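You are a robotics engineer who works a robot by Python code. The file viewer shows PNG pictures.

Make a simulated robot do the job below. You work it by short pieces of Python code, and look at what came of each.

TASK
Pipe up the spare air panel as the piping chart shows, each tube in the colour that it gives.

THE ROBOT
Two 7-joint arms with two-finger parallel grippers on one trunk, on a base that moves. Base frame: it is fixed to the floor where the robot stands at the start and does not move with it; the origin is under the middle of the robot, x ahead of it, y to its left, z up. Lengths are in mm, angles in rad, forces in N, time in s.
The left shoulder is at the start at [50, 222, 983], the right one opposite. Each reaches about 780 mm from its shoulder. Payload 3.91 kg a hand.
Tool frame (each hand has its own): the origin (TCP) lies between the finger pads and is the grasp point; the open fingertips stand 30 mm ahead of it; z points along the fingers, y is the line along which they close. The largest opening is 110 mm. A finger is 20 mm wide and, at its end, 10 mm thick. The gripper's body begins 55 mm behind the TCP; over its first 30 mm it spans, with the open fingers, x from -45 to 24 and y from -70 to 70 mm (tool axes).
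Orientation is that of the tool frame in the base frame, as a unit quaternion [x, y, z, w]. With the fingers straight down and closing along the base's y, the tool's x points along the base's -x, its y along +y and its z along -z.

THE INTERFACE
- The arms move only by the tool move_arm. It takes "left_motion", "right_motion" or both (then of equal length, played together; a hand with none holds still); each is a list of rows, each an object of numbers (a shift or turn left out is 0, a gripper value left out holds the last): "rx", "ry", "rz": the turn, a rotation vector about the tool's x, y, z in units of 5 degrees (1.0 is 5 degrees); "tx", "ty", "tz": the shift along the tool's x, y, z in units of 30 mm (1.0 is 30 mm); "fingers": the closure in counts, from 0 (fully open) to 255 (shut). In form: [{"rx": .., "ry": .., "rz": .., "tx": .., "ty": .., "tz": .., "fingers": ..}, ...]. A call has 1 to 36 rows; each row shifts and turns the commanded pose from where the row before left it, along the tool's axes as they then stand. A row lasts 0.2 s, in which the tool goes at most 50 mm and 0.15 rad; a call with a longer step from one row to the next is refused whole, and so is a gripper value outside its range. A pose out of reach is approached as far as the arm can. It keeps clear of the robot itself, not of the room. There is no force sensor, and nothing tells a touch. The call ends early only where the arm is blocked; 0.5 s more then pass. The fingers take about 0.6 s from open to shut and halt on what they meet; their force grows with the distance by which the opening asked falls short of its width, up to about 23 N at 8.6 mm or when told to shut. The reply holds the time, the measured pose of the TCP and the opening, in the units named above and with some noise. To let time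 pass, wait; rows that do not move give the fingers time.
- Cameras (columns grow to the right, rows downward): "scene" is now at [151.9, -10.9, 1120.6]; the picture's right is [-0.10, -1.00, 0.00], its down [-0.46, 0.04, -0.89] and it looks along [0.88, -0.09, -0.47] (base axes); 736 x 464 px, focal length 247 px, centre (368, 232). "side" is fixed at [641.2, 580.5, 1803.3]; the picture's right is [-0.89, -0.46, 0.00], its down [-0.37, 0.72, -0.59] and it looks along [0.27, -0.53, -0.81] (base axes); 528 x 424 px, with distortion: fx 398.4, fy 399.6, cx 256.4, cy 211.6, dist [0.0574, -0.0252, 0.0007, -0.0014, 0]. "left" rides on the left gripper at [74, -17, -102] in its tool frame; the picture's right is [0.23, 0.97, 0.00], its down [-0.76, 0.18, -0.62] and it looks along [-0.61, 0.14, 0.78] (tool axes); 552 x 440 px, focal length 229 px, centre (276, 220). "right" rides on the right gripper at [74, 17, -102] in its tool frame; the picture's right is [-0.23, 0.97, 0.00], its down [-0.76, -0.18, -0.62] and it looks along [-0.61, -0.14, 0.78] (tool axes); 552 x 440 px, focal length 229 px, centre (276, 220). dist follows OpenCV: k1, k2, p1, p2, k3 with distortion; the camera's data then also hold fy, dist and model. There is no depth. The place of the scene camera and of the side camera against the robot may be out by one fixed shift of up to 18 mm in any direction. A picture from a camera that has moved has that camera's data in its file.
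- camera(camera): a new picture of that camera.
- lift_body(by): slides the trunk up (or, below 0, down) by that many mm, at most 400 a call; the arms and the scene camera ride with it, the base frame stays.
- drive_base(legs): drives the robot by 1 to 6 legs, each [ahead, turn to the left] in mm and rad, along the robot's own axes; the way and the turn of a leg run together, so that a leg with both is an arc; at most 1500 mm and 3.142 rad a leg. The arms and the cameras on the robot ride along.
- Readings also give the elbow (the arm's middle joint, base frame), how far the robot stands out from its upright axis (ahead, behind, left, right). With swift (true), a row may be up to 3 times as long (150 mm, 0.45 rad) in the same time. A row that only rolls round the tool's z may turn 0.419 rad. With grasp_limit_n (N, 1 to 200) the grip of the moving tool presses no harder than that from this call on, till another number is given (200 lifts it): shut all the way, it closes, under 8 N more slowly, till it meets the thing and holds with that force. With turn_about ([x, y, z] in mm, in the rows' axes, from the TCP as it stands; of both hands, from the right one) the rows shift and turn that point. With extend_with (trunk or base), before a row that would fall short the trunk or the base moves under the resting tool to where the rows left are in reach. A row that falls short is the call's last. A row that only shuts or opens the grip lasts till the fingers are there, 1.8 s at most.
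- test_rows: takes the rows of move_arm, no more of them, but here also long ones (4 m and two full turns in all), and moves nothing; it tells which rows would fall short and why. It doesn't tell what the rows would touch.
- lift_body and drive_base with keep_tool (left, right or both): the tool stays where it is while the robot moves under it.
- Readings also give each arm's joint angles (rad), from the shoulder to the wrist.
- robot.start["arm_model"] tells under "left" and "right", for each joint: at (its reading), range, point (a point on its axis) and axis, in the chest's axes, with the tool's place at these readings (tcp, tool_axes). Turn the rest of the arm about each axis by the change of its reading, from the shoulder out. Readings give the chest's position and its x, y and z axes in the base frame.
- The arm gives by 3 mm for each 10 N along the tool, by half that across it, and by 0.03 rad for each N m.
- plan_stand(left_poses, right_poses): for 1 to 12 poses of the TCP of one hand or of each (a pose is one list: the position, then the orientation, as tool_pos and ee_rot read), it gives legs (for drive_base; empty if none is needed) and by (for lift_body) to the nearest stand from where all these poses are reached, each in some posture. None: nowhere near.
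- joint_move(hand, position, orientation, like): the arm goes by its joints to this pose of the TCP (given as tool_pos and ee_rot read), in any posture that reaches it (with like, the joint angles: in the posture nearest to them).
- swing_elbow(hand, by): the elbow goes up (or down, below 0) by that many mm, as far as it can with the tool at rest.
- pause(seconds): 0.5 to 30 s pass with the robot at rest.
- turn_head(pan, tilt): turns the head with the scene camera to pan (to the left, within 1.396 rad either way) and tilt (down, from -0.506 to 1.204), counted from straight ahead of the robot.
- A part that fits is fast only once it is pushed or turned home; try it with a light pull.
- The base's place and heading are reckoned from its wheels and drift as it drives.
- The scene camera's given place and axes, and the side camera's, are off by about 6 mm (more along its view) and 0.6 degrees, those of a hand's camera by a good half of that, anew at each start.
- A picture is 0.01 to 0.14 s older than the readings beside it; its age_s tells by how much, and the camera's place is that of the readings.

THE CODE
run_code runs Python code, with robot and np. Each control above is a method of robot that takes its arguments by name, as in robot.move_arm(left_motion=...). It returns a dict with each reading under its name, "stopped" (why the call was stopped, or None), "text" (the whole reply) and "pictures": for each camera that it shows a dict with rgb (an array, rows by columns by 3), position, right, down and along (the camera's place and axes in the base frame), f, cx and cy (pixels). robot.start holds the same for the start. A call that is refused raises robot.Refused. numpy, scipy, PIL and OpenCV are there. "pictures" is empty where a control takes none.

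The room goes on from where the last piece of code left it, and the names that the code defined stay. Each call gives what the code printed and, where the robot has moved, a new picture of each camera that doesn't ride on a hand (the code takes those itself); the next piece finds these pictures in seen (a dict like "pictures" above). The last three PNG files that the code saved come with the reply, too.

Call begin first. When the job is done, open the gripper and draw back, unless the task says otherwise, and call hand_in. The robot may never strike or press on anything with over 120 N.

Request:
begin()

```text
The code runs in /workdir/runs/start0.
clock: 0.0
left_tool_pos: [376.0, 147.3, 1064.8]
left_ee_rot: [-0.001, 1.0, 0.0, 0.0]
left_finger_gap: 110.3
left_joint angles: [2.14, 0.616, -1.396, 1.63, -1.031, 2.011, -1.96]
left_elbow: [262.7, 377.7, 1123.6]
right_tool_pos: [391.0, -99.0, 1117.1]
right_ee_rot: [0.0, 1.0, 0.0, -0.001]
right_finger_gap: 109.9
right_joint angles: [2.306, 0.393, -1.534, 1.326, -0.941, 2.011, -2.049]
right_elbow: [260.7, -319.8, 1173.5]
trunk travel left (down, up): [-225.0, 257.0]
robot x, y, heading: [0.3, -2.8, 0.003]
stands out: [437.0, 293.0, 444.0, 381.0]
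chest position: [0.8, 0.6, 983.4]
chest axes: [[1.0, 0.0, 0.0], [0.0, 1.0, 0.0], [0.0, 0.0, 1.0]]
head pan, tilt: [-0.096, 0.483]
at 0 s; pictures: scene, side
```

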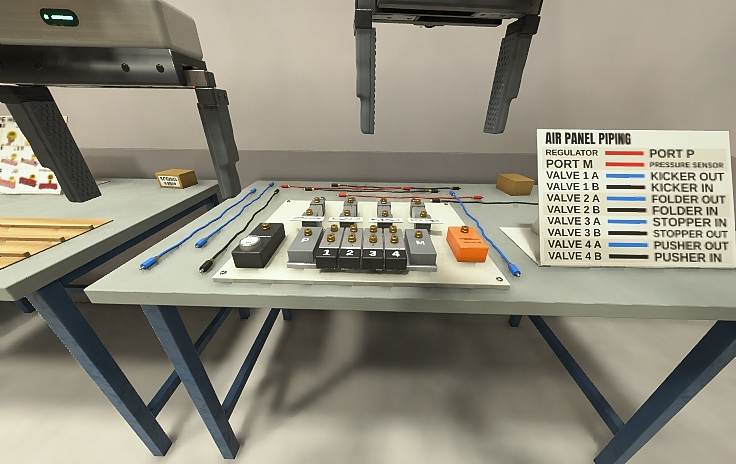

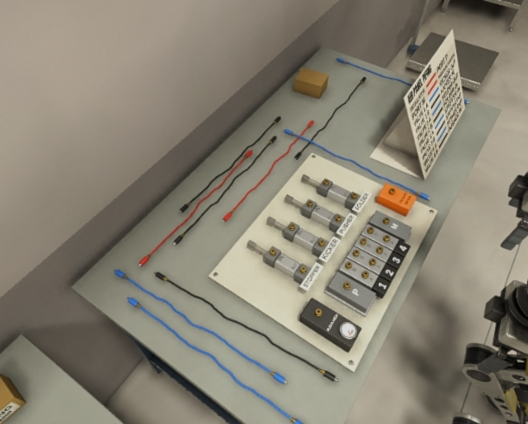

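```python
import json, cv2
from PIL import Image
print({k:(v if k not in ('pictures',) else list(v)) for k,v in robot.start.items()})
for n,p in robot.start['pictures'].items():
    print(n,{k:v for k,v in p.items() if k!='rgb'})
def save(name, rgb, box=None, s=1):
    im=Image.fromarray(rgb)
    if box: im=im.crop(box)
    if s!=1: im=im.resize((int(im.width*s),int(im.height*s)),Image.BICUBIC)
    im.save(name)
save('a.png',robot.start['pictures']['scene']['rgb'],(100,100,736,330),2.5)
save('b.png',robot.start['pictures']['side']['rgb'],(60,20,528,424),3)
```

```text
{'stopped': None, 'text': 'clock: 0.0\nleft_tool_pos: [376.0, 147.3, 1064.8]\nleft_ee_rot: [-0.001, 1.0, 0.0, 0.0]\nleft_finger_gap: 110.3\nleft_joint angles: [2.14, 0.616, -1.396, 1.63, -1.031, 2.011, -1.96]\nleft_elbow: [262.7, 377.7, 1123.6]\nright_tool_pos: [391.0, -99.0, 1117.1]\nright_ee_rot: [0.0, 1.0, 0.0, -0.001]\nright_finger_gap: 109.9\nright_joint angles: [2.306, 0.393, -1.534, 1.326, -0.941, 2.011, -2.049]\nright_elbow: [260.7, -319.8, 1173.5]\ntrunk travel left (down, up): [-225.0, 257.0]\nrobot x, y, heading: [0.3, -2.8, 0.003]\nstands out: [437.0, 293.0, 444.0, 381.0]\nchest position: [0.8, 0.6, 983.4]\nchest axes: [[1.0, 0.0, 0.0], [0.0, 1.0, 0.0], [0.0, 0.0, 1.0]]\nhead pan, tilt: [-0.096, 0.483]', 'clock': 0.0, 'left_tool_pos': [376.0, 147.3, 1064.8], 'left_ee_rot': [-0.001, 1.0, 0.0, 0.0], 'left_finger_gap': 110.3, 'left_joint angles': [2.14, 0.616, -1.396, 1.63, -1.031, 2.011, -1.96], 'left_elbow': [262.7, 377.7, 1123.6], 'right_tool_pos': [391.0, -99.0, 1117.1], 'right_ee_rot': [0.0, 1.0, 0.0, -0.001], 'right_finger_gap': 109.9, 'right_joint angles': [2.306, 0.393, -1.534, 1.326, -0.941, 2.011, -2.049], 'right_elbow': [260.7, -319.8, 1173.5], 'trunk travel left (down, up)': [-225.0, 257.0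], 'robot x, y, heading': [0.3, -2.8, 0.003], 'stands out': [437.0, 293.0, 444.0, 381.0], 'chest position': [0.8, 0.6, 983.4], 'chest axes': [[1.0, 0.0, 0.0], [0.0, 1.0, 0.0], [0.0, 0.0, 1.0]], 'head pan, tilt': [-0.096, 0.483], 'pictures': ['scene', 'right', 'left', 'side'], 'arm_model': {'left': {'at': [2.13908, 0.6154, -1.39609, 1.63031, -1.03114, 2.00992, -1.95931], 'range': [[-1.15192, 2.96706], [-0.40143, 2.56563], [-2.56563, 2.56563], [0.03491, 2.51327], [-2.86234, 2.86234], [-2.00713, 2.00713], [-3.00197, 3.00197]], 'point': [[50.0, 157.8, 0.0], [50.0, 222.2, 0.0], [111.4, 273.8, 39.2], [262.5, 377.9, 139.8], [308.4, 311.4, 188.3], [375.8, 147.4, 271.7], [375.8, 147.4, 216.7]], 'axis': [[0.0, -1.0, 0.0], [-0.5381, 0.0, 0.8429], [-0.6883, -0.5772, -0.4394], [0.6145, -0.1419, -0.7761], [-0.344, 0.8371, -0.4255], [0.9248, 0.3803, 0.0006], [-0.0007, 0.0001, 1.0]], 'slides': [False, False, False, False, False, False, False], 'tcp': [375.9, 147.4, 81.7], 'tool_axes': [[-1.0, -0.0017, -0.0007], [-0.0017, 1.0, -0.0001], [0.0007, -0.0001, -1.0]]}, 'right': {'at': [2.30593, 0.39252, -1.53432, 1.32645, -0.94143, 2.00992, -2.04919], 'range': [[-1.15192, 2.96706], [-0.40143, 2.56563], [-2.56563, 2.56563], [0.03491, 2.51327], [-2.86234, 2.86234], [-2.00713, 2.00713], [-3.00197, 3.00197]], 'point': [[50.0, -157.8, 0.0], [50.0, -222.2, 0.0], [111.2, -256.4, 55.3], [259.1, -317.6, 190.1], [309.6, -255.5, 239.9], [391.4, -98.2, 323.1], [391.3, -98.2, 268.1]], 'axis': [[0.0, -1.0, 0.0], [0.6707, 0.0, -0.7417], [0.6853, -0.3825, 0.6197], [-0.6806, -0.0336, 0.7319], [0.4173, 0.8033, 0.4249], [-0.8875, 0.4609, 0.0003], [-0.0004, -0.0001, -1.0]], 'slides': [False, False, False, False, False, False, False], 'tcp': [391.3, -98.2, 133.1], 'tool_axes': [[-1.0, 0.0006, 0.0004], [0.0006, 1.0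, -0.0001], [-0.0004, -0.0001, -1.0]]}}}
scene {'position': array([ 151.9,  -10.9, 1120.6]), 'right': array([-0.0963, -0.9954,  0.    ]), 'down': array([-0.463 ,  0.0448, -0.8852]), 'along': array([ 0.8811, -0.0853, -0.4652]), 'f': 246.9, 'cx': 368.0, 'cy': 232.0, 'age_s': 0.094}
right {'position': array([ 318.1,  -79.9, 1218.6]), 'right': array([2.277e-01, 9.737e-01, 7.000e-04]), 'down': array([ 0.7624, -0.1787,  0.6219]), 'along': array([ 0.6057, -0.1411, -0.7831]), 'f': 229.0, 'cx': 276.0, 'cy': 220.0, 'age_s': 0.075}
left {'position': array([ 302.4,  129.5, 1166.3]), 'right': array([-0.2298,  0.9733,  0.    ]), 'down': array([0.7606, 0.1796, 0.6238]), 'along': array([ 0.6072,  0.1434, -0.7816]), 'f': 229.0, 'cx': 276.0, 'cy': 220.0, 'age_s': 0.069}
side {'position': array([ 641.2,  580.5, 1803.3]), 'right': array([-0.8886, -0.4587,  0.    ]), 'down': array([-0.3698,  0.7163, -0.5918]), 'along': array([ 0.2715, -0.5259, -0.8061]), 'f': 398.4, 'cx': 256.4, 'cy': 211.6, 'fy': 399.6, 'dist': array([ 0.0574, -0.0252,  0.0007, -0.0014,  0.    ]), 'model': 'radial', 'age_s': 0.091}
at 0 s; pictures: a.png, b.png
```

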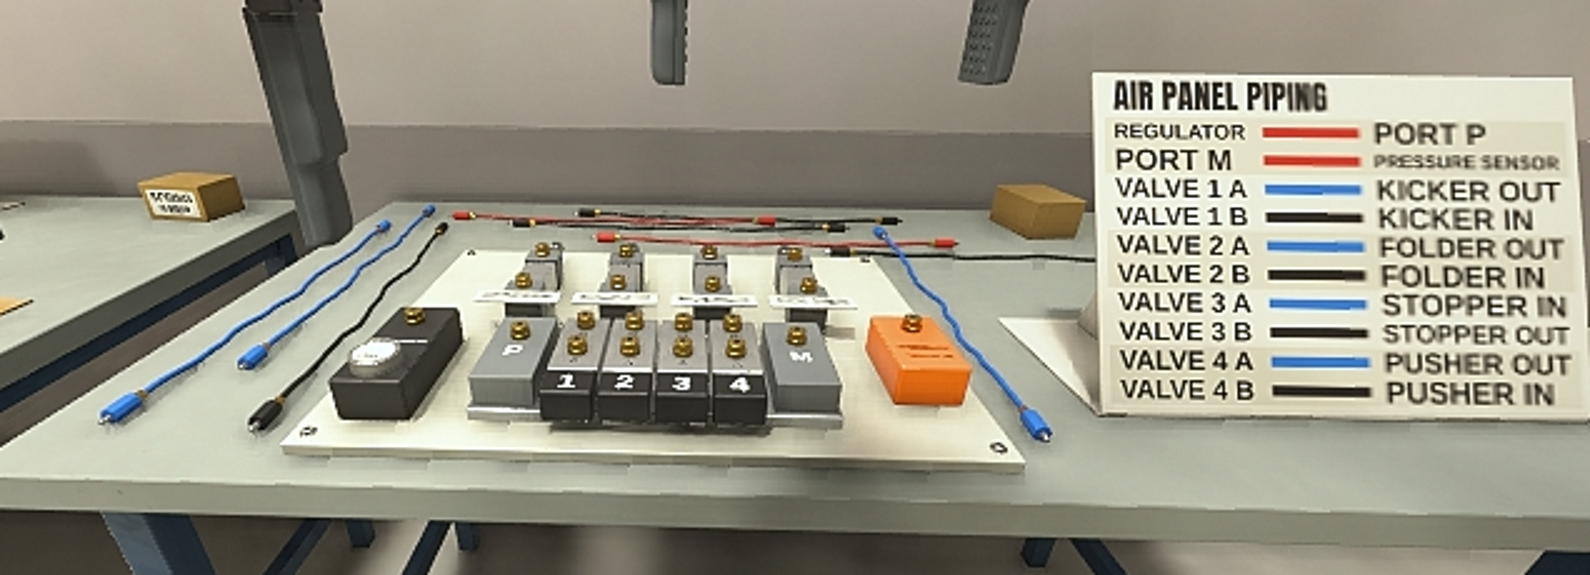

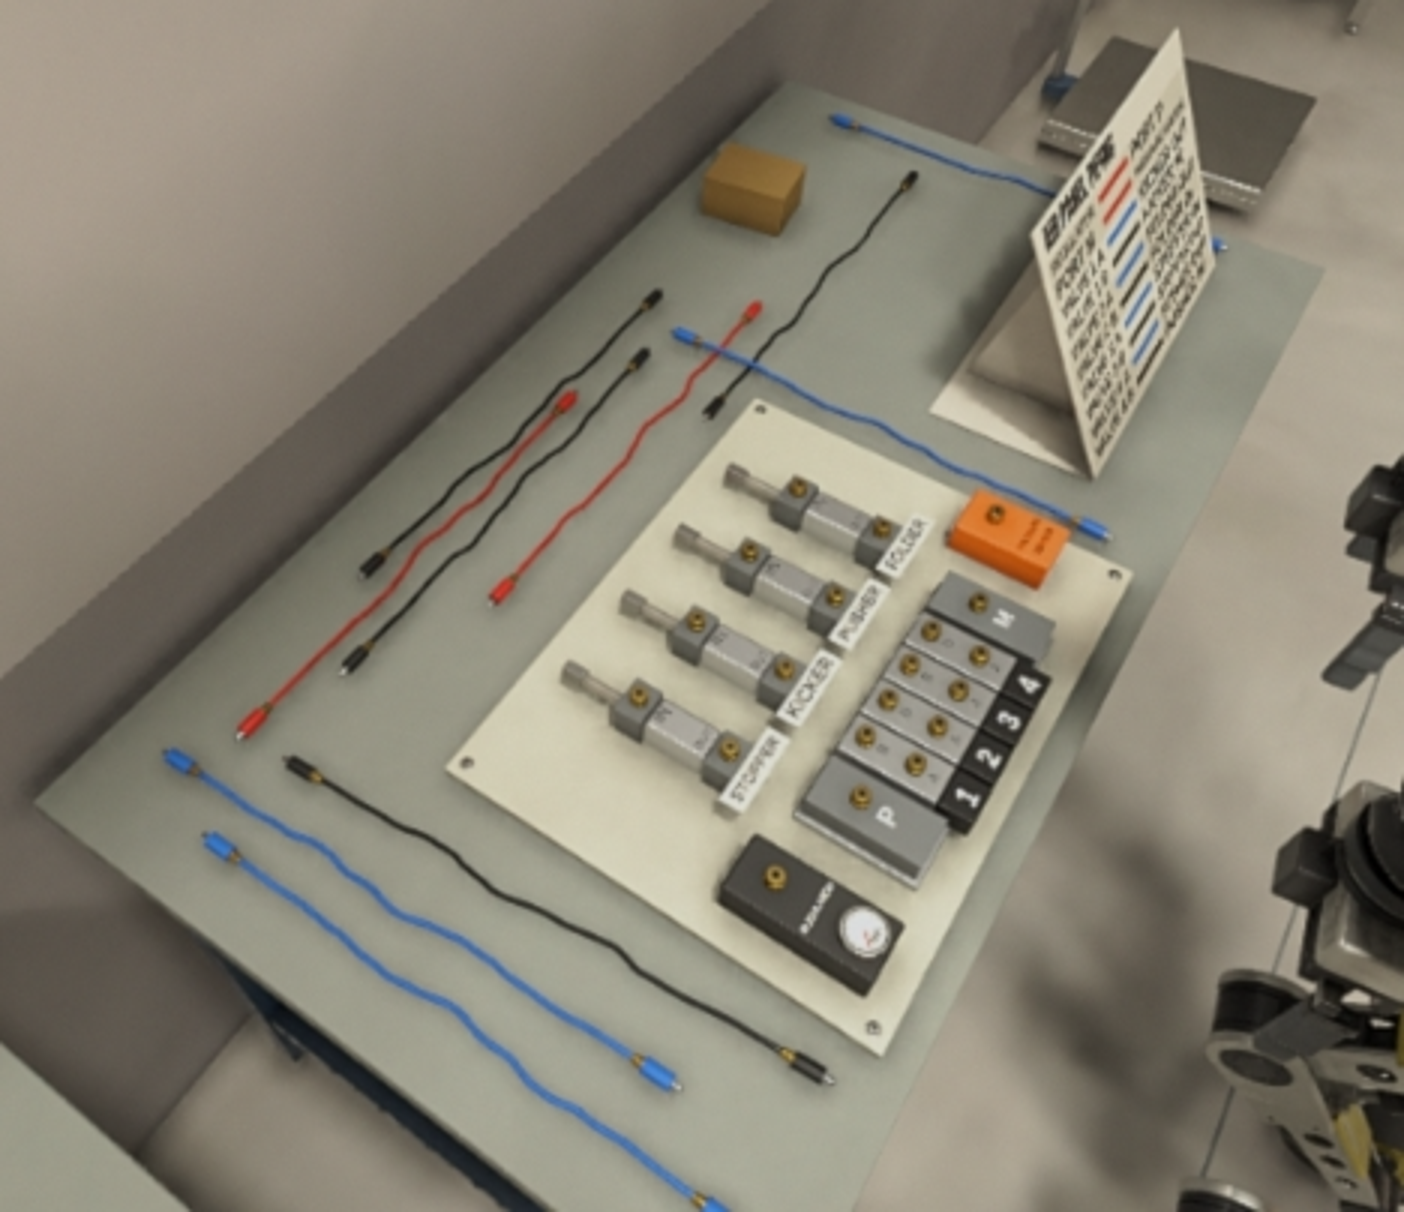

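```python
import time
from scipy.spatial.transform import Rotation as R
np.set_printoptions(precision=1,suppress=True,linewidth=160)
def ray(p,u,v):
    x=(u-p['cx'])/p['f']; y=(v-p['cy'])/p.get('fy',p['f'])
    if 'dist' in p:
        K=np.array([[p['f'],0,p['cx']],[0,p['fy'],p['cy']],[0,0,1]])
        x,y=cv2.undistortPoints(np.array([[[u,v]]],float),K,np.array(p['dist']))[0,0]
    d=np.array(p['along'])+x*np.array(p['right'])+y*np.array(p['down'])
    return np.array(p['position'],float), d/np.linalg.norm(d)
def onz(p,u,v,z):
    o,d=ray(p,u,v); return o+d*(z-o[2])/d[2]
def proj(p,X):
    X=np.array(X,float)-np.array(p['position'])
    x=X@p['right']/(X@p['along']); y=X@p['down']/(X@p['along'])
    if 'dist' in p:
        k1,k2,p1,p2,k3=p['dist']; r2=x*x+y*y; g=1+k1*r2+k2*r2**2+k3*r2**3
        x,y=x*g+2*p1*x*y+p2*(r2+2*x*x), y*g+p1*(r2+2*y*y)+2*p2*x*y
    return np.array([p['cx']+p['f']*x,p['cy']+p.get('fy',p['f'])*y])
def tri(obs):
    A=np.zeros((3,3));b=np.zeros(3)
    for p,u,v in obs:
        o,d=ray(p,u,v); M=np.eye(3)-np.outer(d,d); A+=M;b+=M@o
    X=np.linalg.solve(A,b)
    res=[np.linalg.norm(np.cross(X-ray(p,u,v)[0],ray(p,u,v)[1])) for p,u,v in obs]
    return X,np.array(res)
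S0=robot.start['pictures']['scene'];D0=robot.start['pictures']['side']
def sa(x,y): return (S0,100+x/2.5,100+y/2.5)
def sb(x,y): return (D0,60+x/3,20+y/3)
for n,a,b in [('reg',(414,315),(775,876)),('P',(518,329),(860,796)),('M',(797,335),(978,602)),('sens',(911,322),(996,513)),('1A',(576,344),(915,764)),('stopIN',(542,250),(638,696)),('foldIN',(793,254),(798,488)),('screwFL',(308,431),(873,1027)),('screwFR',(998,447),(1115,574)),('screwBL',(471,253),(467,762)),('blk near',(250,430),(832,1080)),('blue near',(242,367),(680,1087)),('blue far',(433,206),(165,753)),('red',(452,214),(240,738)),('red2',(958,243),(760,303)),('tablecorner',(390,203),(36,801))]:
    print(n,*tri([sa(*a),sb(*b)]))
save('a.png',robot.start['pictures']['left']['rgb'],None,2)
save('b.png',robot.start['pictures']['right']['rgb'],None,2)
```

```text
reg [681.1 173.  869.6] [1.4 1.4]
P [643.6  74.3 869.9] [1.7 1.7]
M [ 613.  -168.3  868. ] [2.1 2.1]
sens [ 628.8 -280.   868.3] [3.7 3.7]
1A [612.   23.  869.2] [1.3 1.3]
stopIN [854.6  71.5 865.7] [2.2 2.2]
foldIN [ 816.6 -222.9  865.4] [3.7 3.7]
screwFL [568.6 232.7 826.2] [0.9 0.9]
screwFR [ 500.8 -297.9  825. ] [3. 3.]
screwBL [972.6 181.4 821.9] [2.5 2.5]
blk near [582.9 283.4 820.8] [1.7 1.7]
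blue near [685.7 341.1 820.2] [0.4 0.4]
blue far [1226.3  294.5  815.6] [0.6 0.6]
red [1174.7  251.5  816.1] [0.8 0.8]
red2 [ 977.7 -523.8  811.7] [4.5 4.5]
tablecorner [1299.9  385.6  805.1] [5.6 5.6]
at 0 s; pictures: a.png, b.png
```

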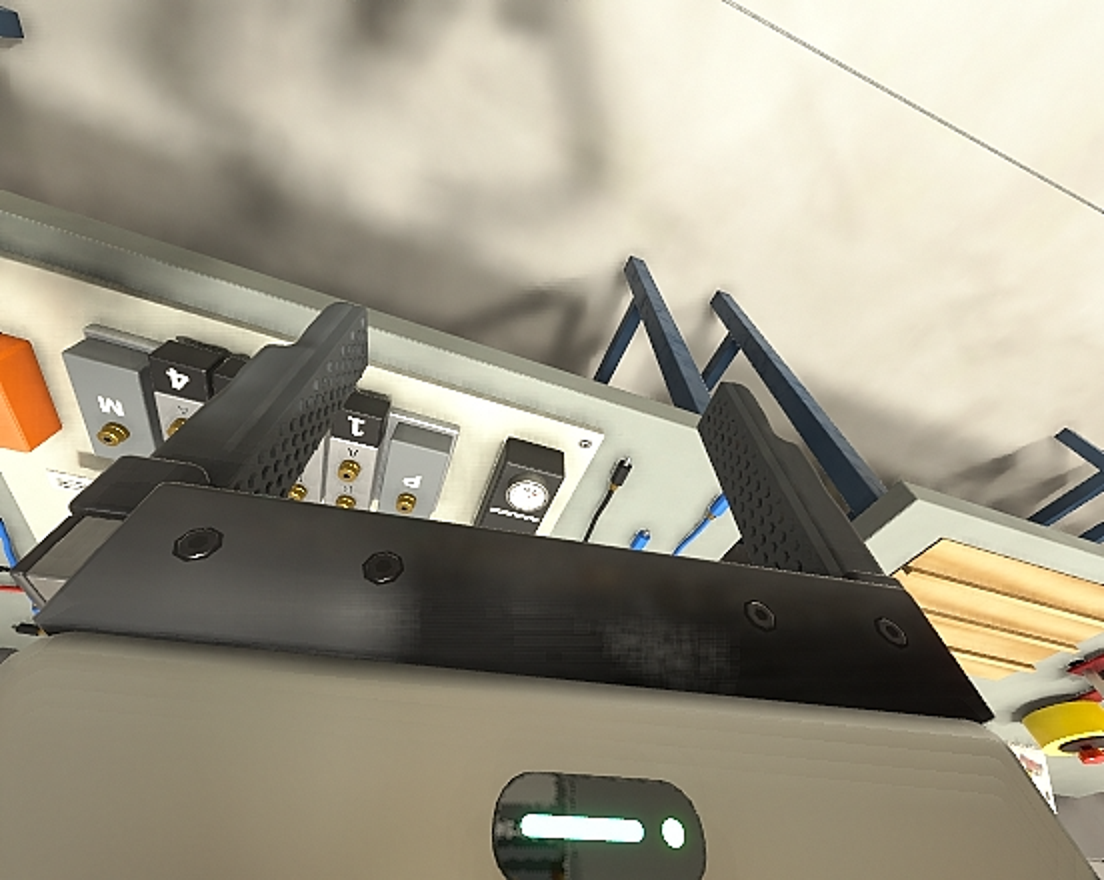

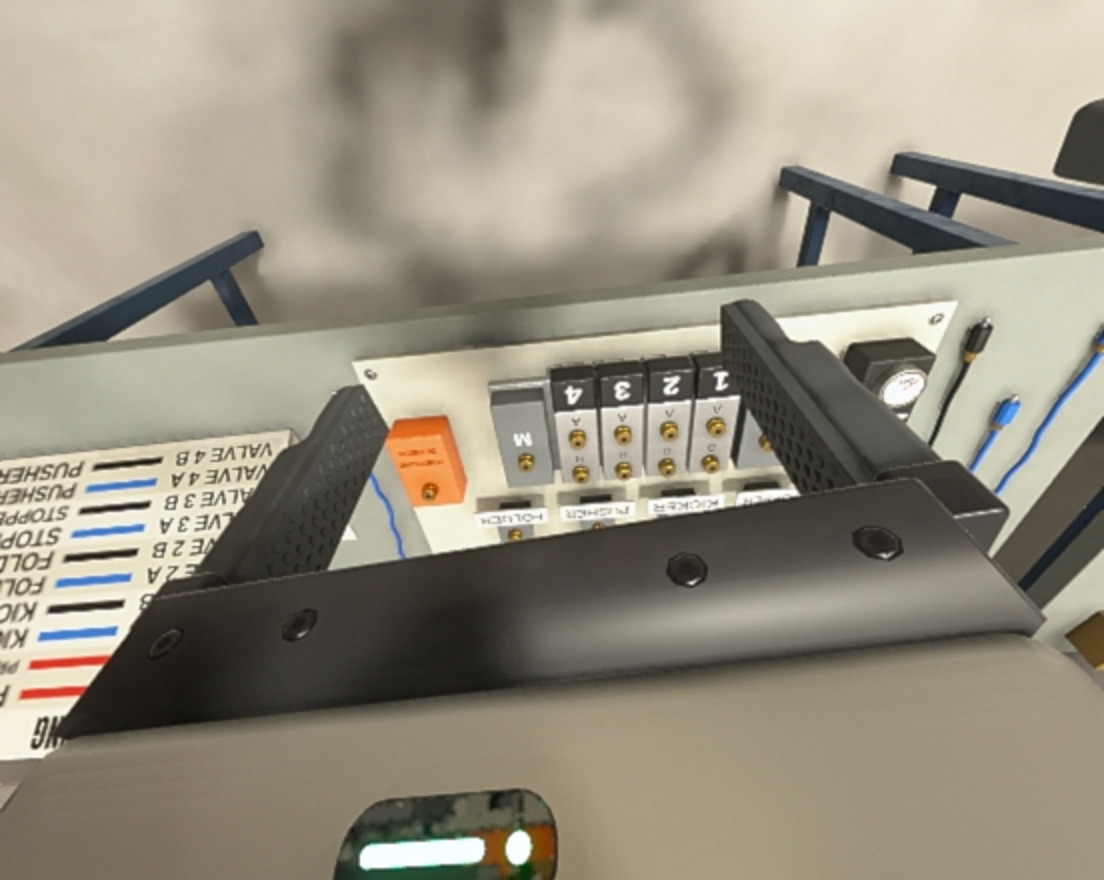

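```python
def projN(p,X):
    X=np.array(X,float)-np.array(p['position'])
    w=X@p['along']; x=X@p['right']/w; y=X@p['down']/w
    if 'dist' in p:
        k1,k2,p1,p2,k3=p['dist']; r2=x*x+y*y; g=1+k1*r2+k2*r2**2+k3*r2**3
        x,y=x*g+2*p1*x*y+p2*(r2+2*x*x), y*g+p1*(r2+2*y*y)+2*p2*x*y
    u=p['cx']+p['f']*x; v=p['cy']+p.get('fy',p['f'])*y
    u=np.where(w>0,u,-1e4)
    return u,v
def ortho(p,z,x0,x1,y0,y1,s=1,grid=100,name=None):
    xs=np.arange(x1,x0,-1/s); ys=np.arange(y1,y0,-1/s)
    Y,X=np.meshgrid(ys,xs)
    u,v=projN(p,np.stack([X,Y,np.full_like(X,z)],-1))
    im=cv2.remap(p['rgb'],u.astype(np.float32),v.astype(np.float32),cv2.INTER_CUBIC)
    if grid:
        ov=im.copy()
        for x in np.arange(np.ceil(x0/grid)*grid,x1,grid):
            r=int(round((x1-x)*s)); cv2.line(ov,(0,r),(im.shape[1],r),(255,255,0),1)
        for y in np.arange(np.ceil(y0/grid)*grid,y1,grid):
            c=int(round((y1-y)*s)); cv2.line(ov,(c,0),(c,im.shape[0]),(255,255,0),1)
        im=cv2.addWeighted(im,0.75,ov,0.25,0)
        for x in np.arange(np.ceil(x0/grid)*grid,x1,grid):
            r=int(round((x1-x)*s)); cv2.putText(im,str(int(x)),(2,r-2),0,0.4,(255,255,0),1)
        for y in np.arange(np.ceil(y0/grid)*grid,y1,grid):
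            c=int(round((y1-y)*s)); cv2.putText(im,str(int(y)),(c+2,12),0,0.4,(255,255,0),1)
    if name: Image.fromarray(im).save(name)
    return im
ortho(D0,817,250,1450,-1400,600,0.8,name='a.png')
r=robot.turn_head(pan=0,tilt=1.2)
```

```text
at 1 s; pictures: scene, side, a.png
```

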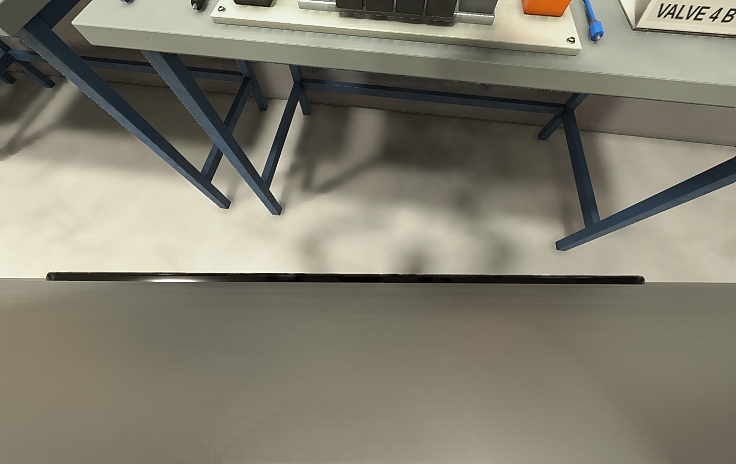

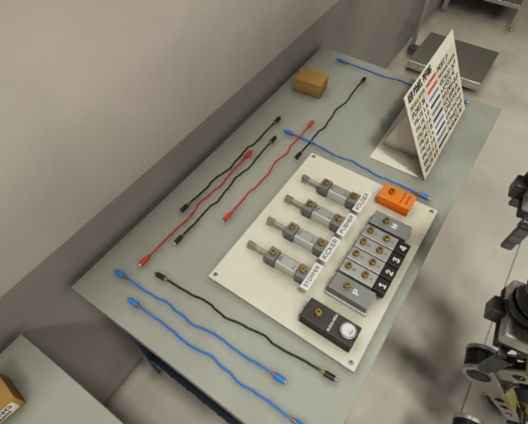

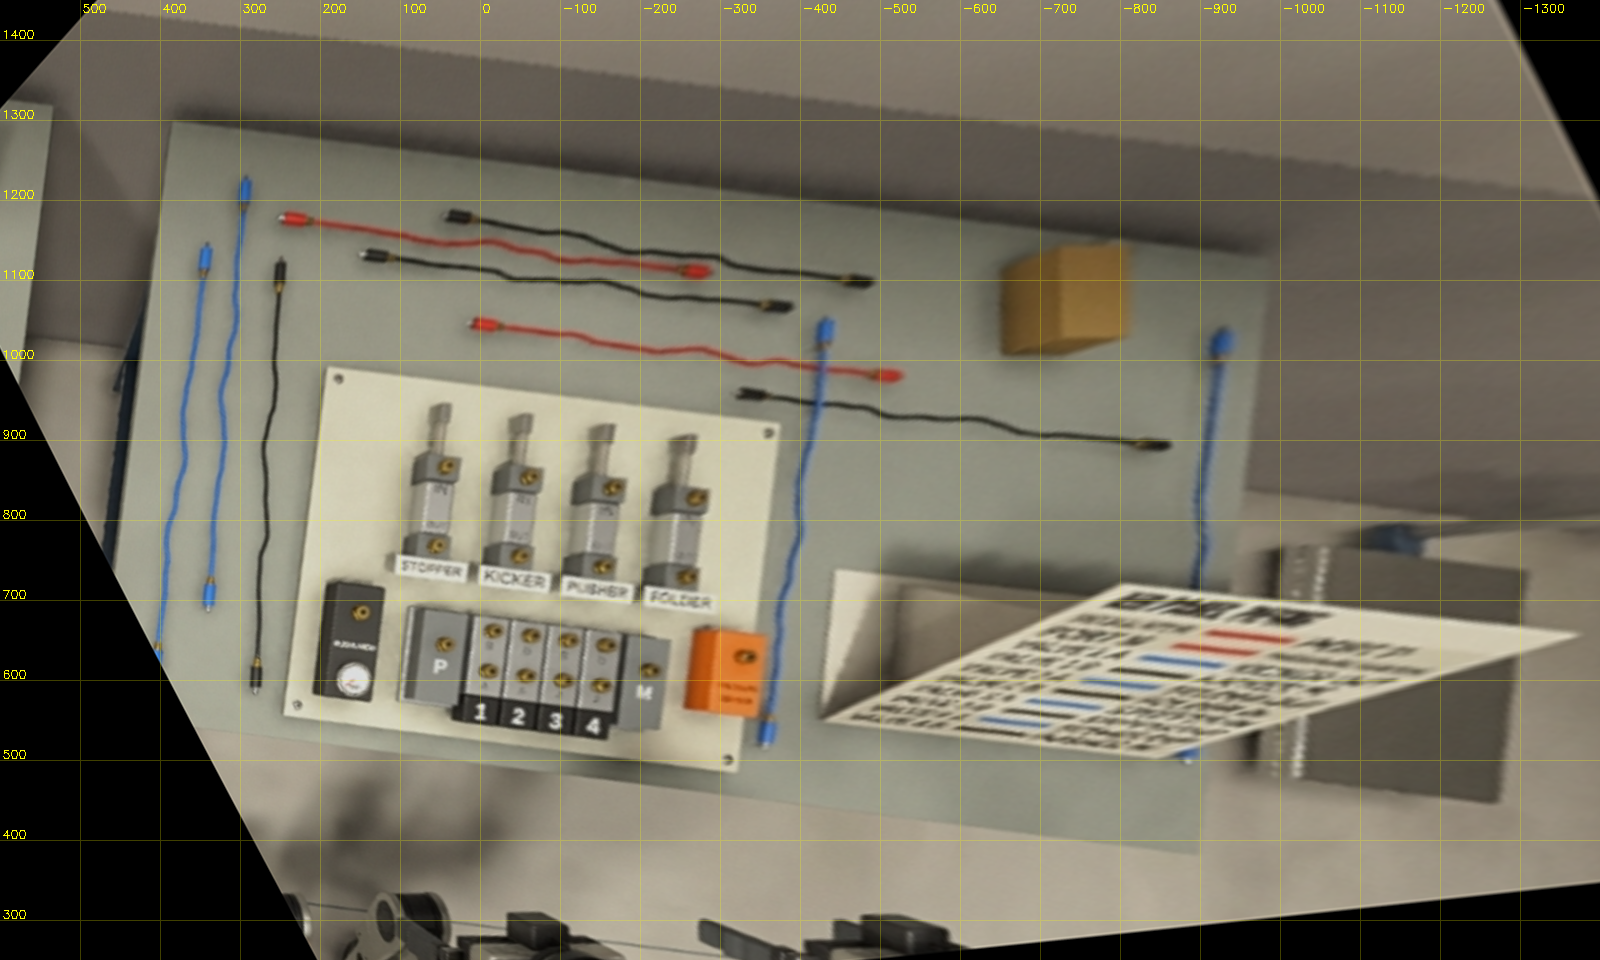

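```python
lib = r'''
import numpy as np, cv2, time
from PIL import Image
from scipy.spatial.transform import Rotation as R
from scipy.optimize import least_squares
AM=robot.start['arm_model']
def unit(v):
    v=np.array(v,float); return v/np.linalg.norm(v)
def rotm(ax,a):
    K=np.array([[0,-ax[2],ax[1]],[ax[2],0,-ax[0]],[-ax[1],ax[0],0]])
    return np.eye(3)+np.sin(a)*K+(1-np.cos(a))*K@K
_M={h:dict(at=np.array(AM[h]['at']),rng=np.array(AM[h]['range']),pt=np.array(AM[h]['point']),ax=np.array([unit(a) for a in AM[h]['axis']]),tcp=np.array(AM[h]['tcp']),Rt=R.from_matrix(np.array(AM[h]['tool_axes']).T).as_matrix()) for h in AM}
def fk(h,q,full=False):
    m=_M[h]; Rm=np.eye(3); t=np.zeros(3); pts=[]; axs=[]
    for i in range(7):
        pts.append(Rm@m['pt'][i]+t); axs.append(Rm@m['ax'][i])
        Ri=rotm(m['ax'][i],q[i]-m['at'][i]); ti=m['pt'][i]-Ri@m['pt'][i]
        t=Rm@ti+t; Rm=Rm@Ri
    p=Rm@m['tcp']+t; Ro=Rm@m['Rt']
    return (p,Ro,np.array(pts),np.array(axs)) if full else (p,Ro)
def ik(h,p,Ro,q0,it=60,marg=0.03,null=0.0):
    m=_M[h]; q=np.array(q0,float); lo=m['rng'][:,0]+marg; hi=m['rng'][:,1]-marg; q=np.clip(q,lo,hi)
    for k in range(it):
        pp,RR,pts,axs=fk(h,q,True)
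        e=np.r_[(p-pp)/300,R.from_matrix(Ro@RR.T).as_rotvec()]
        if np.linalg.norm(e)<3e-4: break
        J=np.vstack([np.cross(axs,pp-pts).T/300,axs.T])
        w=np.ones(7)
        for _ in range(3):
            Jw=J*w; dq=w*(Jw.T@np.linalg.solve(Jw@Jw.T+2e-3*np.eye(6),e))
            bad=((q+dq>hi)&(q>=hi-1e-6))|((q+dq<lo)&(q<=lo+1e-6))
            if not bad.any(): break
            w[bad]=0
        n=np.abs(dq).max()
        if n>0.4: dq*=0.4/n
        q=np.clip(q+dq,lo,hi)
    pp,RR=fk(h,q)
    return q,np.linalg.norm(p-pp),np.linalg.norm(R.from_matrix(Ro@RR.T).as_rotvec())
def margin(h,q):
    r=_M[h]['rng']; return np.minimum(q-r[:,0],r[:,1]-q)
ST={}
def upd(r):
    for k,v in r.items():
        if k not in('pictures','text'): ST[k]=v
    return r
def pose(h): return np.array(ST[h+'_tool_pos'],float),R.from_quat(ST[h+'_ee_rot']).as_matrix()
def joints(h): return np.array(ST[h+'_joint angles'],float)
def chest(): return np.array(ST['chest position'],float),np.array(ST['chest axes'],float).T
def cam(n):
    r=robot.camera(camera=n); upd(r); return r['pictures'][n]
'''
exec(lib)
upd(r)
print(r['text'])
for h in ('left','right'):
    p,Ro=fk(h,joints(h)); print(p+chest()[0],pose(h)[0]); print(Ro)
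print(seen['scene']['position'])
r=robot.camera(camera='left'); print(r['text']); print(r.keys())
print(robot.test_rows(left_motion=[{'tx':-3,'tz':1}])['text'])
```

```text
clock: 1.5
left_tool_pos: [376.0, 147.3, 1064.8]
left_ee_rot: [-0.001, 1.0, 0.0, 0.0]
left_finger_gap: 110.3
left_joint angles: [2.14, 0.616, -1.396, 1.63, -1.031, 2.011, -1.96]
left_elbow: [262.7, 377.7, 1123.6]
right_tool_pos: [391.0, -99.0, 1117.1]
right_ee_rot: [0.0, 1.0, 0.0, -0.001]
right_finger_gap: 109.9
right_joint angles: [2.306, 0.393, -1.534, 1.326, -0.941, 2.011, -2.049]
right_elbow: [260.7, -319.8, 1173.5]
trunk travel left (down, up): [-225.0, 257.0]
robot x, y, heading: [0.3, -2.8, 0.003]
stands out: [437.0, 293.0, 444.0, 381.0]
chest position: [0.8, 0.6, 983.4]
chest axes: [[1.0, 0.0, 0.0], [0.0, 1.0, 0.0], [0.0, 0.0, 1.0]]
head pan, tilt: [0.002, 1.199]
[ 376.6  148.4 1065.5] [ 376.   147.3 1064.8]
[[-1. -0.  0.]
 [-0.  1.  0.]
 [-0.  0. -1.]]
[ 392.   -97.9 1116.7] [ 391.   -99.  1117.1]
[[-1.  0. -0.]
 [ 0.  1. -0.]
 [ 0. -0. -1.]]
[ 104.6    0.  1054.4]
taken
dict_keys(['stopped', 'text', 'taken', 'pictures'])
every row is in reach
at 1 s; pictures: scene, side
```

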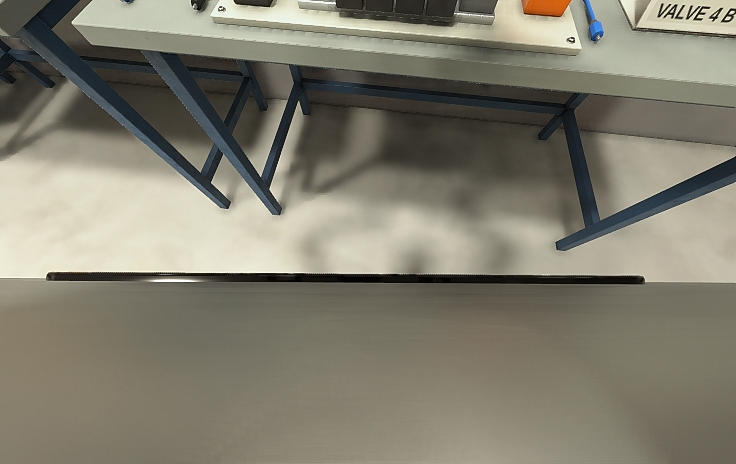

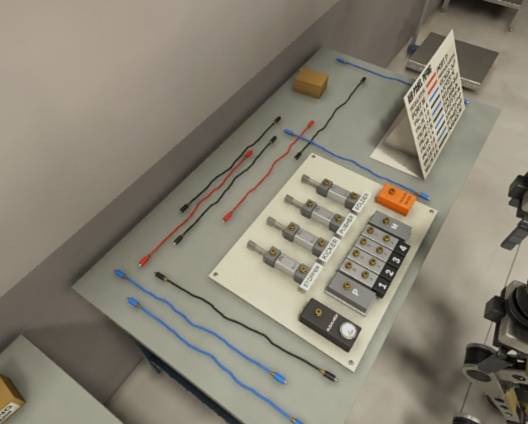

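```python
lib2 = r'''
def mkrow(p0,R0,p1,R1,f=None):
    t=R0.T@(p1-p0)/30; rv=R.from_matrix(R0.T@R1).as_rotvec()/np.radians(5)
    d=dict(tx=float(t[0]),ty=float(t[1]),tz=float(t[2]),rx=float(rv[0]),ry=float(rv[1]),rz=float(rv[2]))
    if f is not None: d['fingers']=float(f)
    return d
def interp(p0,R0,p1,R1,s):
    return p0+(p1-p0)*s, R0@R.from_rotvec(R.from_matrix(R0.T@R1).as_rotvec()*s).as_matrix()
def nsteps(p0,R0,p1,R1,v,w):
    return max(1,int(np.ceil(max(np.linalg.norm(p1-p0)/v,np.linalg.norm(R.from_matrix(R0.T@R1).as_rotvec())/w)-1e-9)))
def plan(W,v=30,w=0.12):
    # W: dict hand -> list of (p,R); equal lengths
    hs=list(W); cur={h:pose(h) for h in hs}; rows={h:[] for h in hs}; P={h:[] for h in hs}
    for i in range(len(W[hs[0]])):
        tg={h:(np.array(W[h][i][0],float) if W[h][i][0] is not None else cur[h][0], W[h][i][1] if W[h][i][1] is not None else cur[h][1]) for h in hs}
        n=max(nsteps(*cur[h],*tg[h],v,w) for h in hs)
        for h in hs:
            a=cur[h]
            for k in range(1,n+1):
                b=interp(*cur[h],*tg[h],k/n); rows[h].append(mkrow(*a,*b)); P[h].append(b); a=b
            cur[h]=tg[h]
    return rows,P
def go(W,v=30,w=0.12,quiet=False,**kw):
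    rows,P=plan(W,v,w); hs=list(W); n=len(rows[hs[0]]); ok=True
    for i in range(0,n,36):
        r=upd(robot.move_arm(**{h+'_motion':rows[h][i:i+36] for h in hs},**kw))
        if r['stopped']:
            print('STOPPED',r['stopped']); ok=False; break
    for h in hs:
        p,Ro=pose(h); e=p-P[h][-1][0]; a=np.degrees(np.linalg.norm(R.from_matrix(Ro@P[h][-1][1].T).as_rotvec()))
        if np.linalg.norm(e)>8 or a>3: ok=False
        if not quiet or not ok: print(h,'at',p,'err',e,'ang %.1f'%a,'gap',ST[h+'_finger_gap'],'q',np.round(joints(h),2).tolist())
    return ok
def mv(h,p=None,Ro=None,**kw): return go({h:[(p,Ro)]},**kw)
def rel(h,d,**kw): return go({h:[(pose(h)[0]+np.array(d,float),None)]},**kw)
def grip(h,gap=None,**kw):
    f=255 if gap is None else 255*(1-gap/110)
    hs=['left','right'] if h=='both' else [h]
    r=upd(robot.move_arm(**{x+'_motion':[{'fingers':float(f)}] for x in hs},**kw))
    return [ST[x+'_finger_gap'] for x in hs]
def frame(z,x):
    z=unit(z); x=np.array(x,float); x=unit(x-z*(x@z)); return np.array([x,np.cross(z,x),z]).T
def drive(legs,**kw):
    r=upd(robot.drive_base(legs=legs,**kw)); print('base',ST['robot x, y, heading'],r['stopped'],'stands',ST['stands out']); return r
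def lift(by,**kw):
    r=upd(robot.lift_body(by=by,**kw)); print('chest',ST['chest position'],r['stopped']); return r
def head(pan,tilt): return upd(robot.turn_head(pan=pan,tilt=tilt))
'''
exec(lib2)
lift(150)
head(0,0.75)
r=drive([[0,-0.129],[150,0]])
print(r['text'])
```

```text
chest [-1.3, 0.2, 1132.9] None
base [149.1, -18.4, -0.134] None stands [438.0, 293.0, 444.0, 380.0]
clock: 7.5
left_tool_pos: [537.6, 76.4, 1214.7]
left_ee_rot: [0.066, 0.998, 0.0, 0.0]
left_finger_gap: 110.3
left_joint angles: [2.14, 0.613, -1.395, 1.628, -1.031, 2.012, -1.958]
left_elbow: [456.2, 321.6, 1269.2]
right_tool_pos: [520.5, -168.5, 1264.8]
right_ee_rot: [0.066, 0.998, 0.0, 0.0]
right_finger_gap: 109.9
right_joint angles: [2.307, 0.391, -1.534, 1.325, -0.941, 2.011, -2.051]
right_elbow: [360.5, -366.7, 1323.5]
trunk travel left (down, up): [-374.0, 108.0]
robot x, y, heading: [149.1, -18.4, -0.134]
stands out: [438.0, 293.0, 444.0, 380.0]
chest position: [145.2, -20.3, 1132.1]
chest axes: [[0.9912, -0.1324, -0.0004], [0.1324, 0.9912, 0.0], [0.0004, 0.0, 1.0]]
head pan, tilt: [0.002, 0.752]
at 7 s; pictures: scene, side
```

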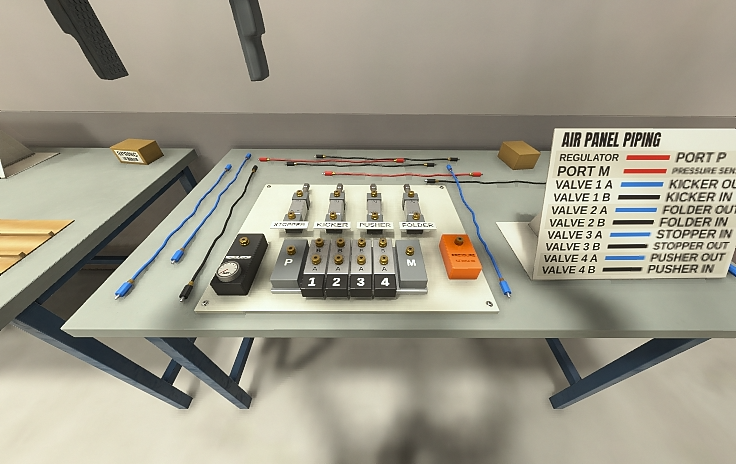

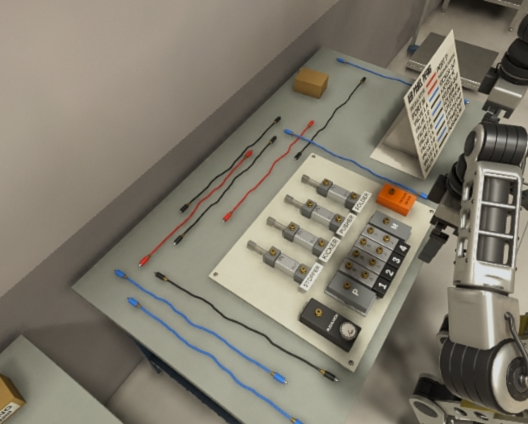

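```python
def c2w(p,Ro=None):
    c,Rc=chest(); return (c+Rc@np.array(p,float)) if Ro is None else (c+Rc@np.array(p,float),Rc@Ro)
def w2c(p,Ro):
    c,Rc=chest(); return Rc.T@(p-c),Rc.T@Ro
def test(W):
    hs=list(W); rows={}
    for h in hs:
        a=pose(h); rows[h+'_motion']=[]
        for b in W[h]:
            b=(np.array(b[0],float),b[1]); rows[h+'_motion'].append(mkrow(*a,*b)); a=b
    return robot.test_rows(**rows)['text']
for z,x in [((-0.3,-0.6,-0.7),(0,1,-1)),((-0.3,-0.6,-0.7),(1,0,0)),((-0.3,-0.6,-0.7),(-1,0,0))]:
    p,Ro=np.array([330,60,-130.]),frame(z,x)
    q,e,a=ik('left',p,Ro,joints('left')); print(np.round(q,2).tolist(),e,a, test({'left':[c2w(p,Ro)]}))
```

```text
[0.83, 0.28, -0.45, 2.26, -1.44, 1.98, -2.97] 78.1574338560008 0.21133241410711692 left hand would fall short: row 1 (row 1: joint 6, 7 at its end (1 is at the shoulder); short by 55.0 mm and 0.436 rad; another posture of the arm reaches the last pose; with extend_with the robot looks for a place from which the rows are in reach)
[2.07, 0.76, -2.15, 2.04, -0.54, 0.87, 0.59] 0.031769362735162114 9.098898846551935e-05 every row is in reach
[1.46, 0.86, -1.41, 2.04, -1.0, 1.19, -2.18] 0.035947727911200836 6.910476975134207e-05 every row is in reach
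at 7 s; pictures: scene, side
```

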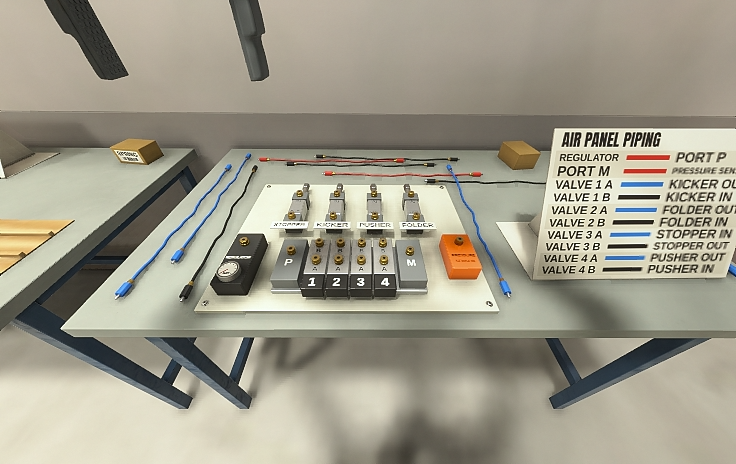

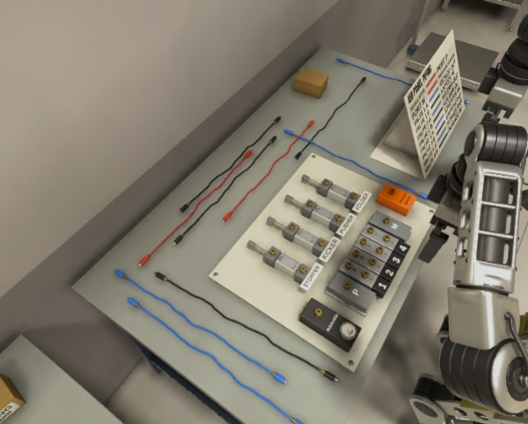

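```python
p,Ro=c2w([300,60,-150.],frame((-0.6,-0.55,-0.6),(-1,0,0.3)))
print(test({'left':[(p,Ro)]}))
mv('left',p,Ro)
L=cam('left'); save('a.png',L['rgb'],None,2); print({k:v for k,v in L.items() if k!='rgb'})
```

```text
every row is in reach
left at [453.6  -1.5 980.7] err [ 3.2 -1.  -1.3] ang 0.1 gap 110.3 q [1.46, 0.76, -1.57, 1.91, -0.75, 1.3, -2.2]
{'position': array([ 466.6,   53.9, 1093.5]), 'right': array([-0.2,  0.9, -0.4]), 'down': array([ 1. ,  0.2, -0.2]), 'along': array([-0.1, -0.4, -0.9]), 'f': 229.0, 'cx': 276.0, 'cy': 220.0, 'age_s': 0.085}
at 10 s; pictures: scene, side, a.png
```

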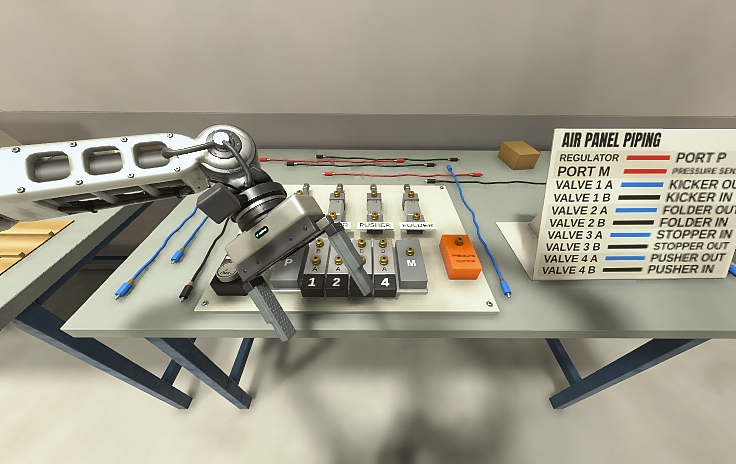

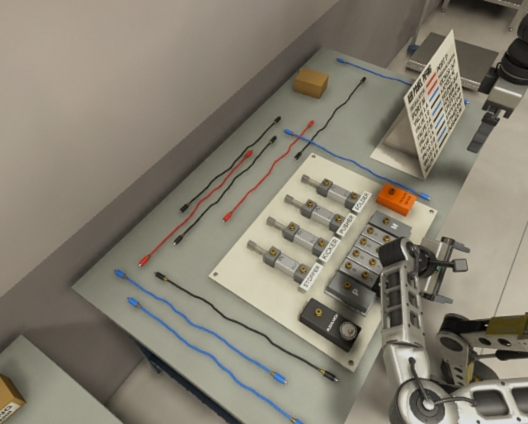

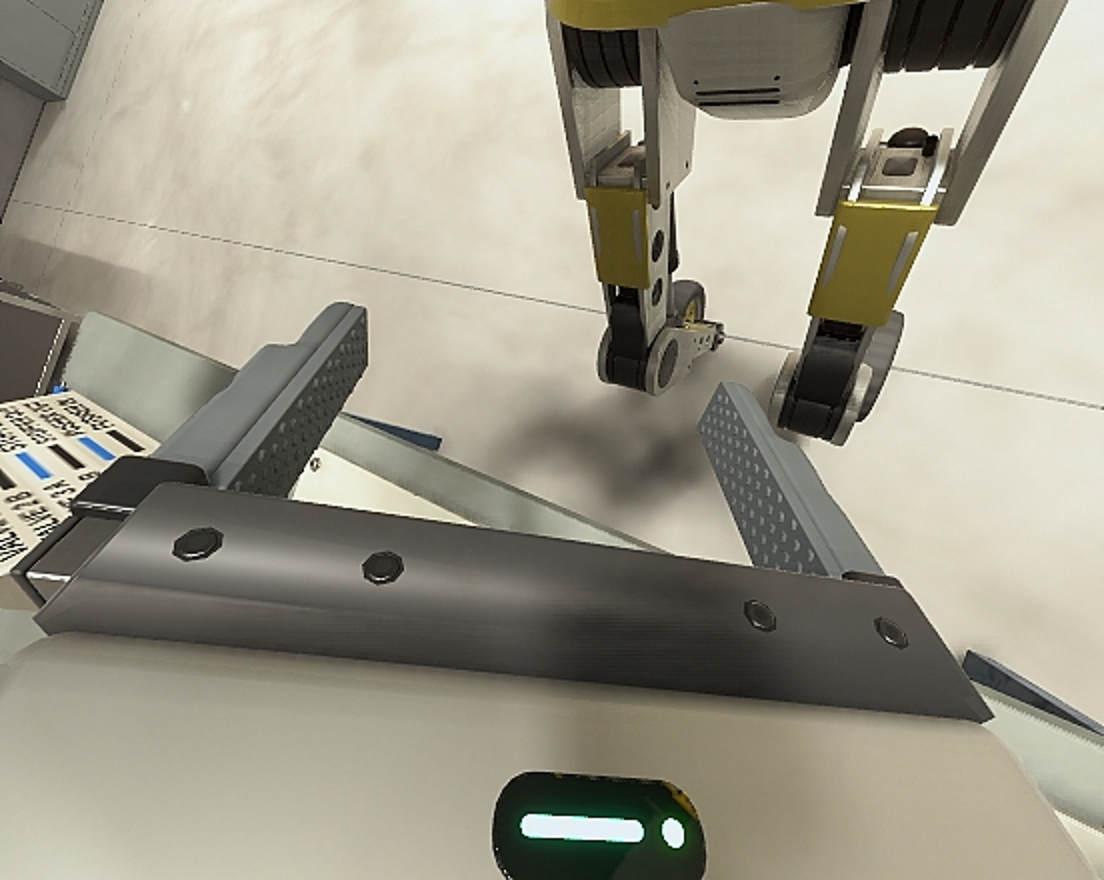

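```python
L1=L
print(ST['chest position'],ST['robot x, y, heading'],ST['stands out'])
p,Ro=c2w([260,20,-200.],frame((-0.65,-0.75,-0.05),(-1,0.3,0.3)))
t=test({'left':[(p,Ro)]}); print(t)
if 'every' in t:
    mv('left',p,Ro)
L2=cam('left'); save('a.png',L2['rgb'],None,2)
print(ST['chest position'],ST['robot x, y, heading'],ST['stands out'])
```

```text
[145.4, -20.3, 1132.2] [149.6, -18.4, -0.134] [474.0, 293.0, 473.0, 380.0]
every row is in reach
left at [404.6 -33.3 932.4] err [-1.2  1.6  0.2] ang 0.2 gap 110.3 q [0.87, 0.74, -1.34, 1.84, -0.58, 1.2, -2.91]
[145.5, -20.4, 1131.6] [149.6, -18.4, -0.134] [438.0, 293.0, 473.0, 380.0]
at 11 s; pictures: scene, side, a.png
```

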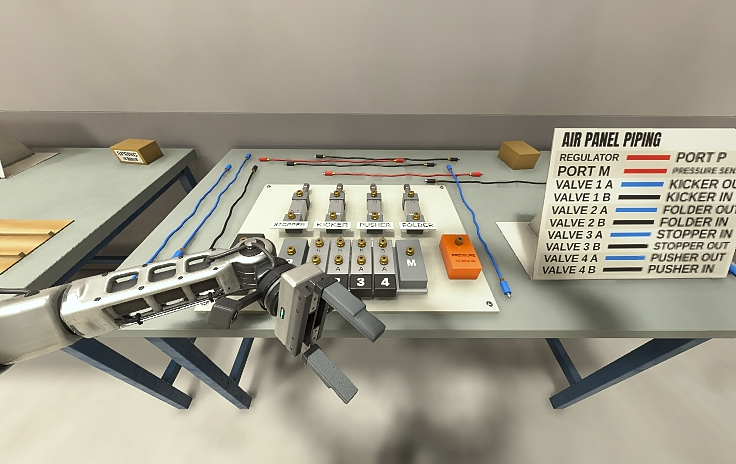

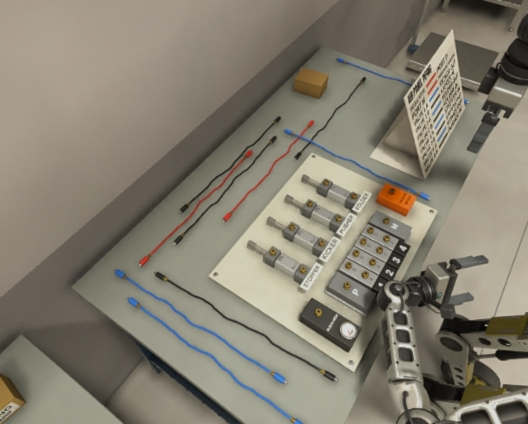

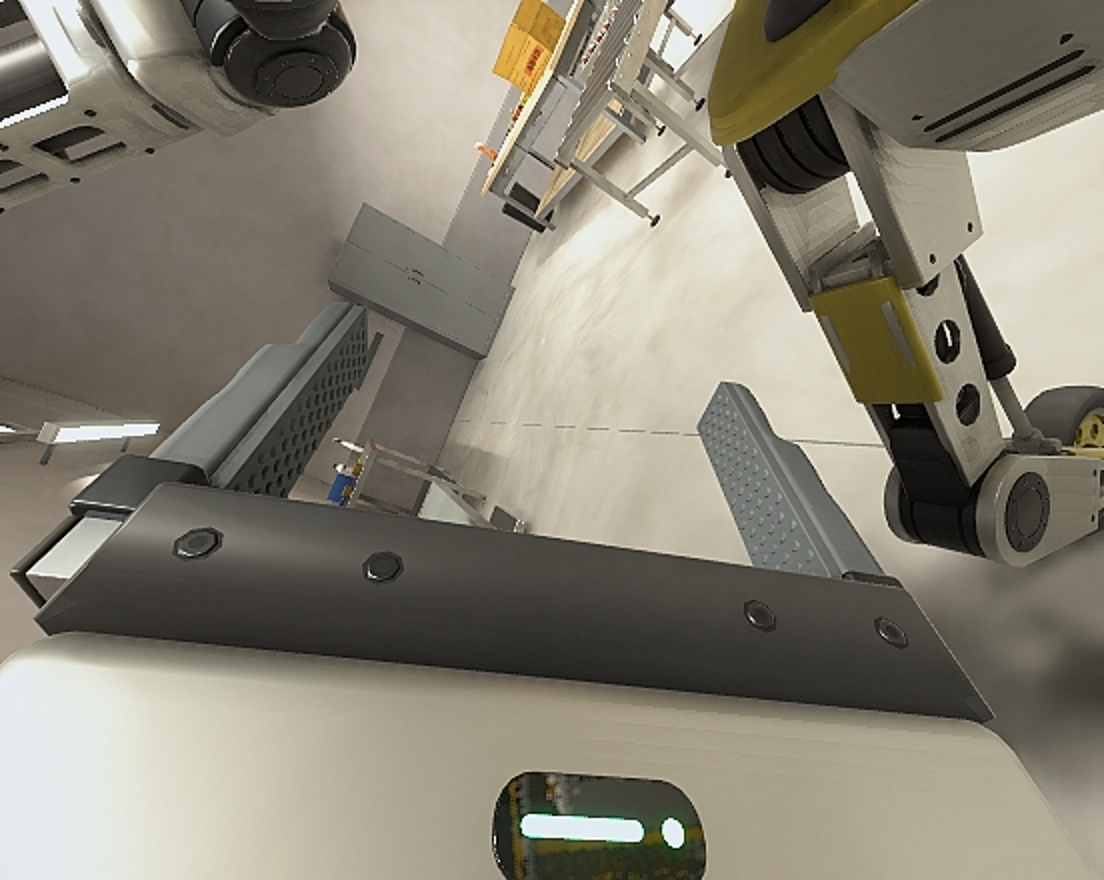

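```python
def tc(obs):
    X,res=tri(obs); c,Rc=chest(); return Rc.T@(X-c),X[2],res
for n,a,b in [('hole1',(700,81),(917,117)),('hole2',(778,78),(1066,39)),('yellow r corner',(556,22),(722,145)),('knee hub',(668,365),(1027,512)),('thigh yel tl',(586,188),(810,296)),('thigh yel br',(650,288),(944,402)),('yel notch',(664,17),(836,75))]:
    print(n,tc([(L1,a[0]/2,a[1]/2),(L2,b[0]/2,b[1]/2)]))
p,Ro=c2w([290,20,-130.],frame((-0.8,-0.6,0.1),(-0.6,0.8,0.3)))
t=test({'left':[(p,Ro)]}); print(t)
```

```text
hole1 (array([   5.2,  -31.2, -353.9]), np.float64(777.6580831786796), array([0.5, 0.5]))
hole2 (array([   0.7,   24.9, -358.9]), np.float64(772.7174037385741), array([1.4, 1.4]))
yellow r corner (array([  -7.3, -141.5, -304.3]), np.float64(827.2537288864596), array([3., 3.]))
knee hub (array([ 129.3,  -87.1, -718.5]), np.float64(413.1192599987779), array([1.3, 1.3]))
thigh yel tl (array([  27.7, -163.4, -455.7]), np.float64(675.8760132718644), array([1.9, 1.9]))
thigh yel br (array([  79. ,  -99.9, -573.4]), np.float64(558.1455274951206), array([0.4, 0.4]))
yel notch (array([  -3.6,  -53.2, -309.1]), np.float64(822.5369282397278), array([1.3, 1.3]))
every row is in reach
at 11 s; pictures: scene, side
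```

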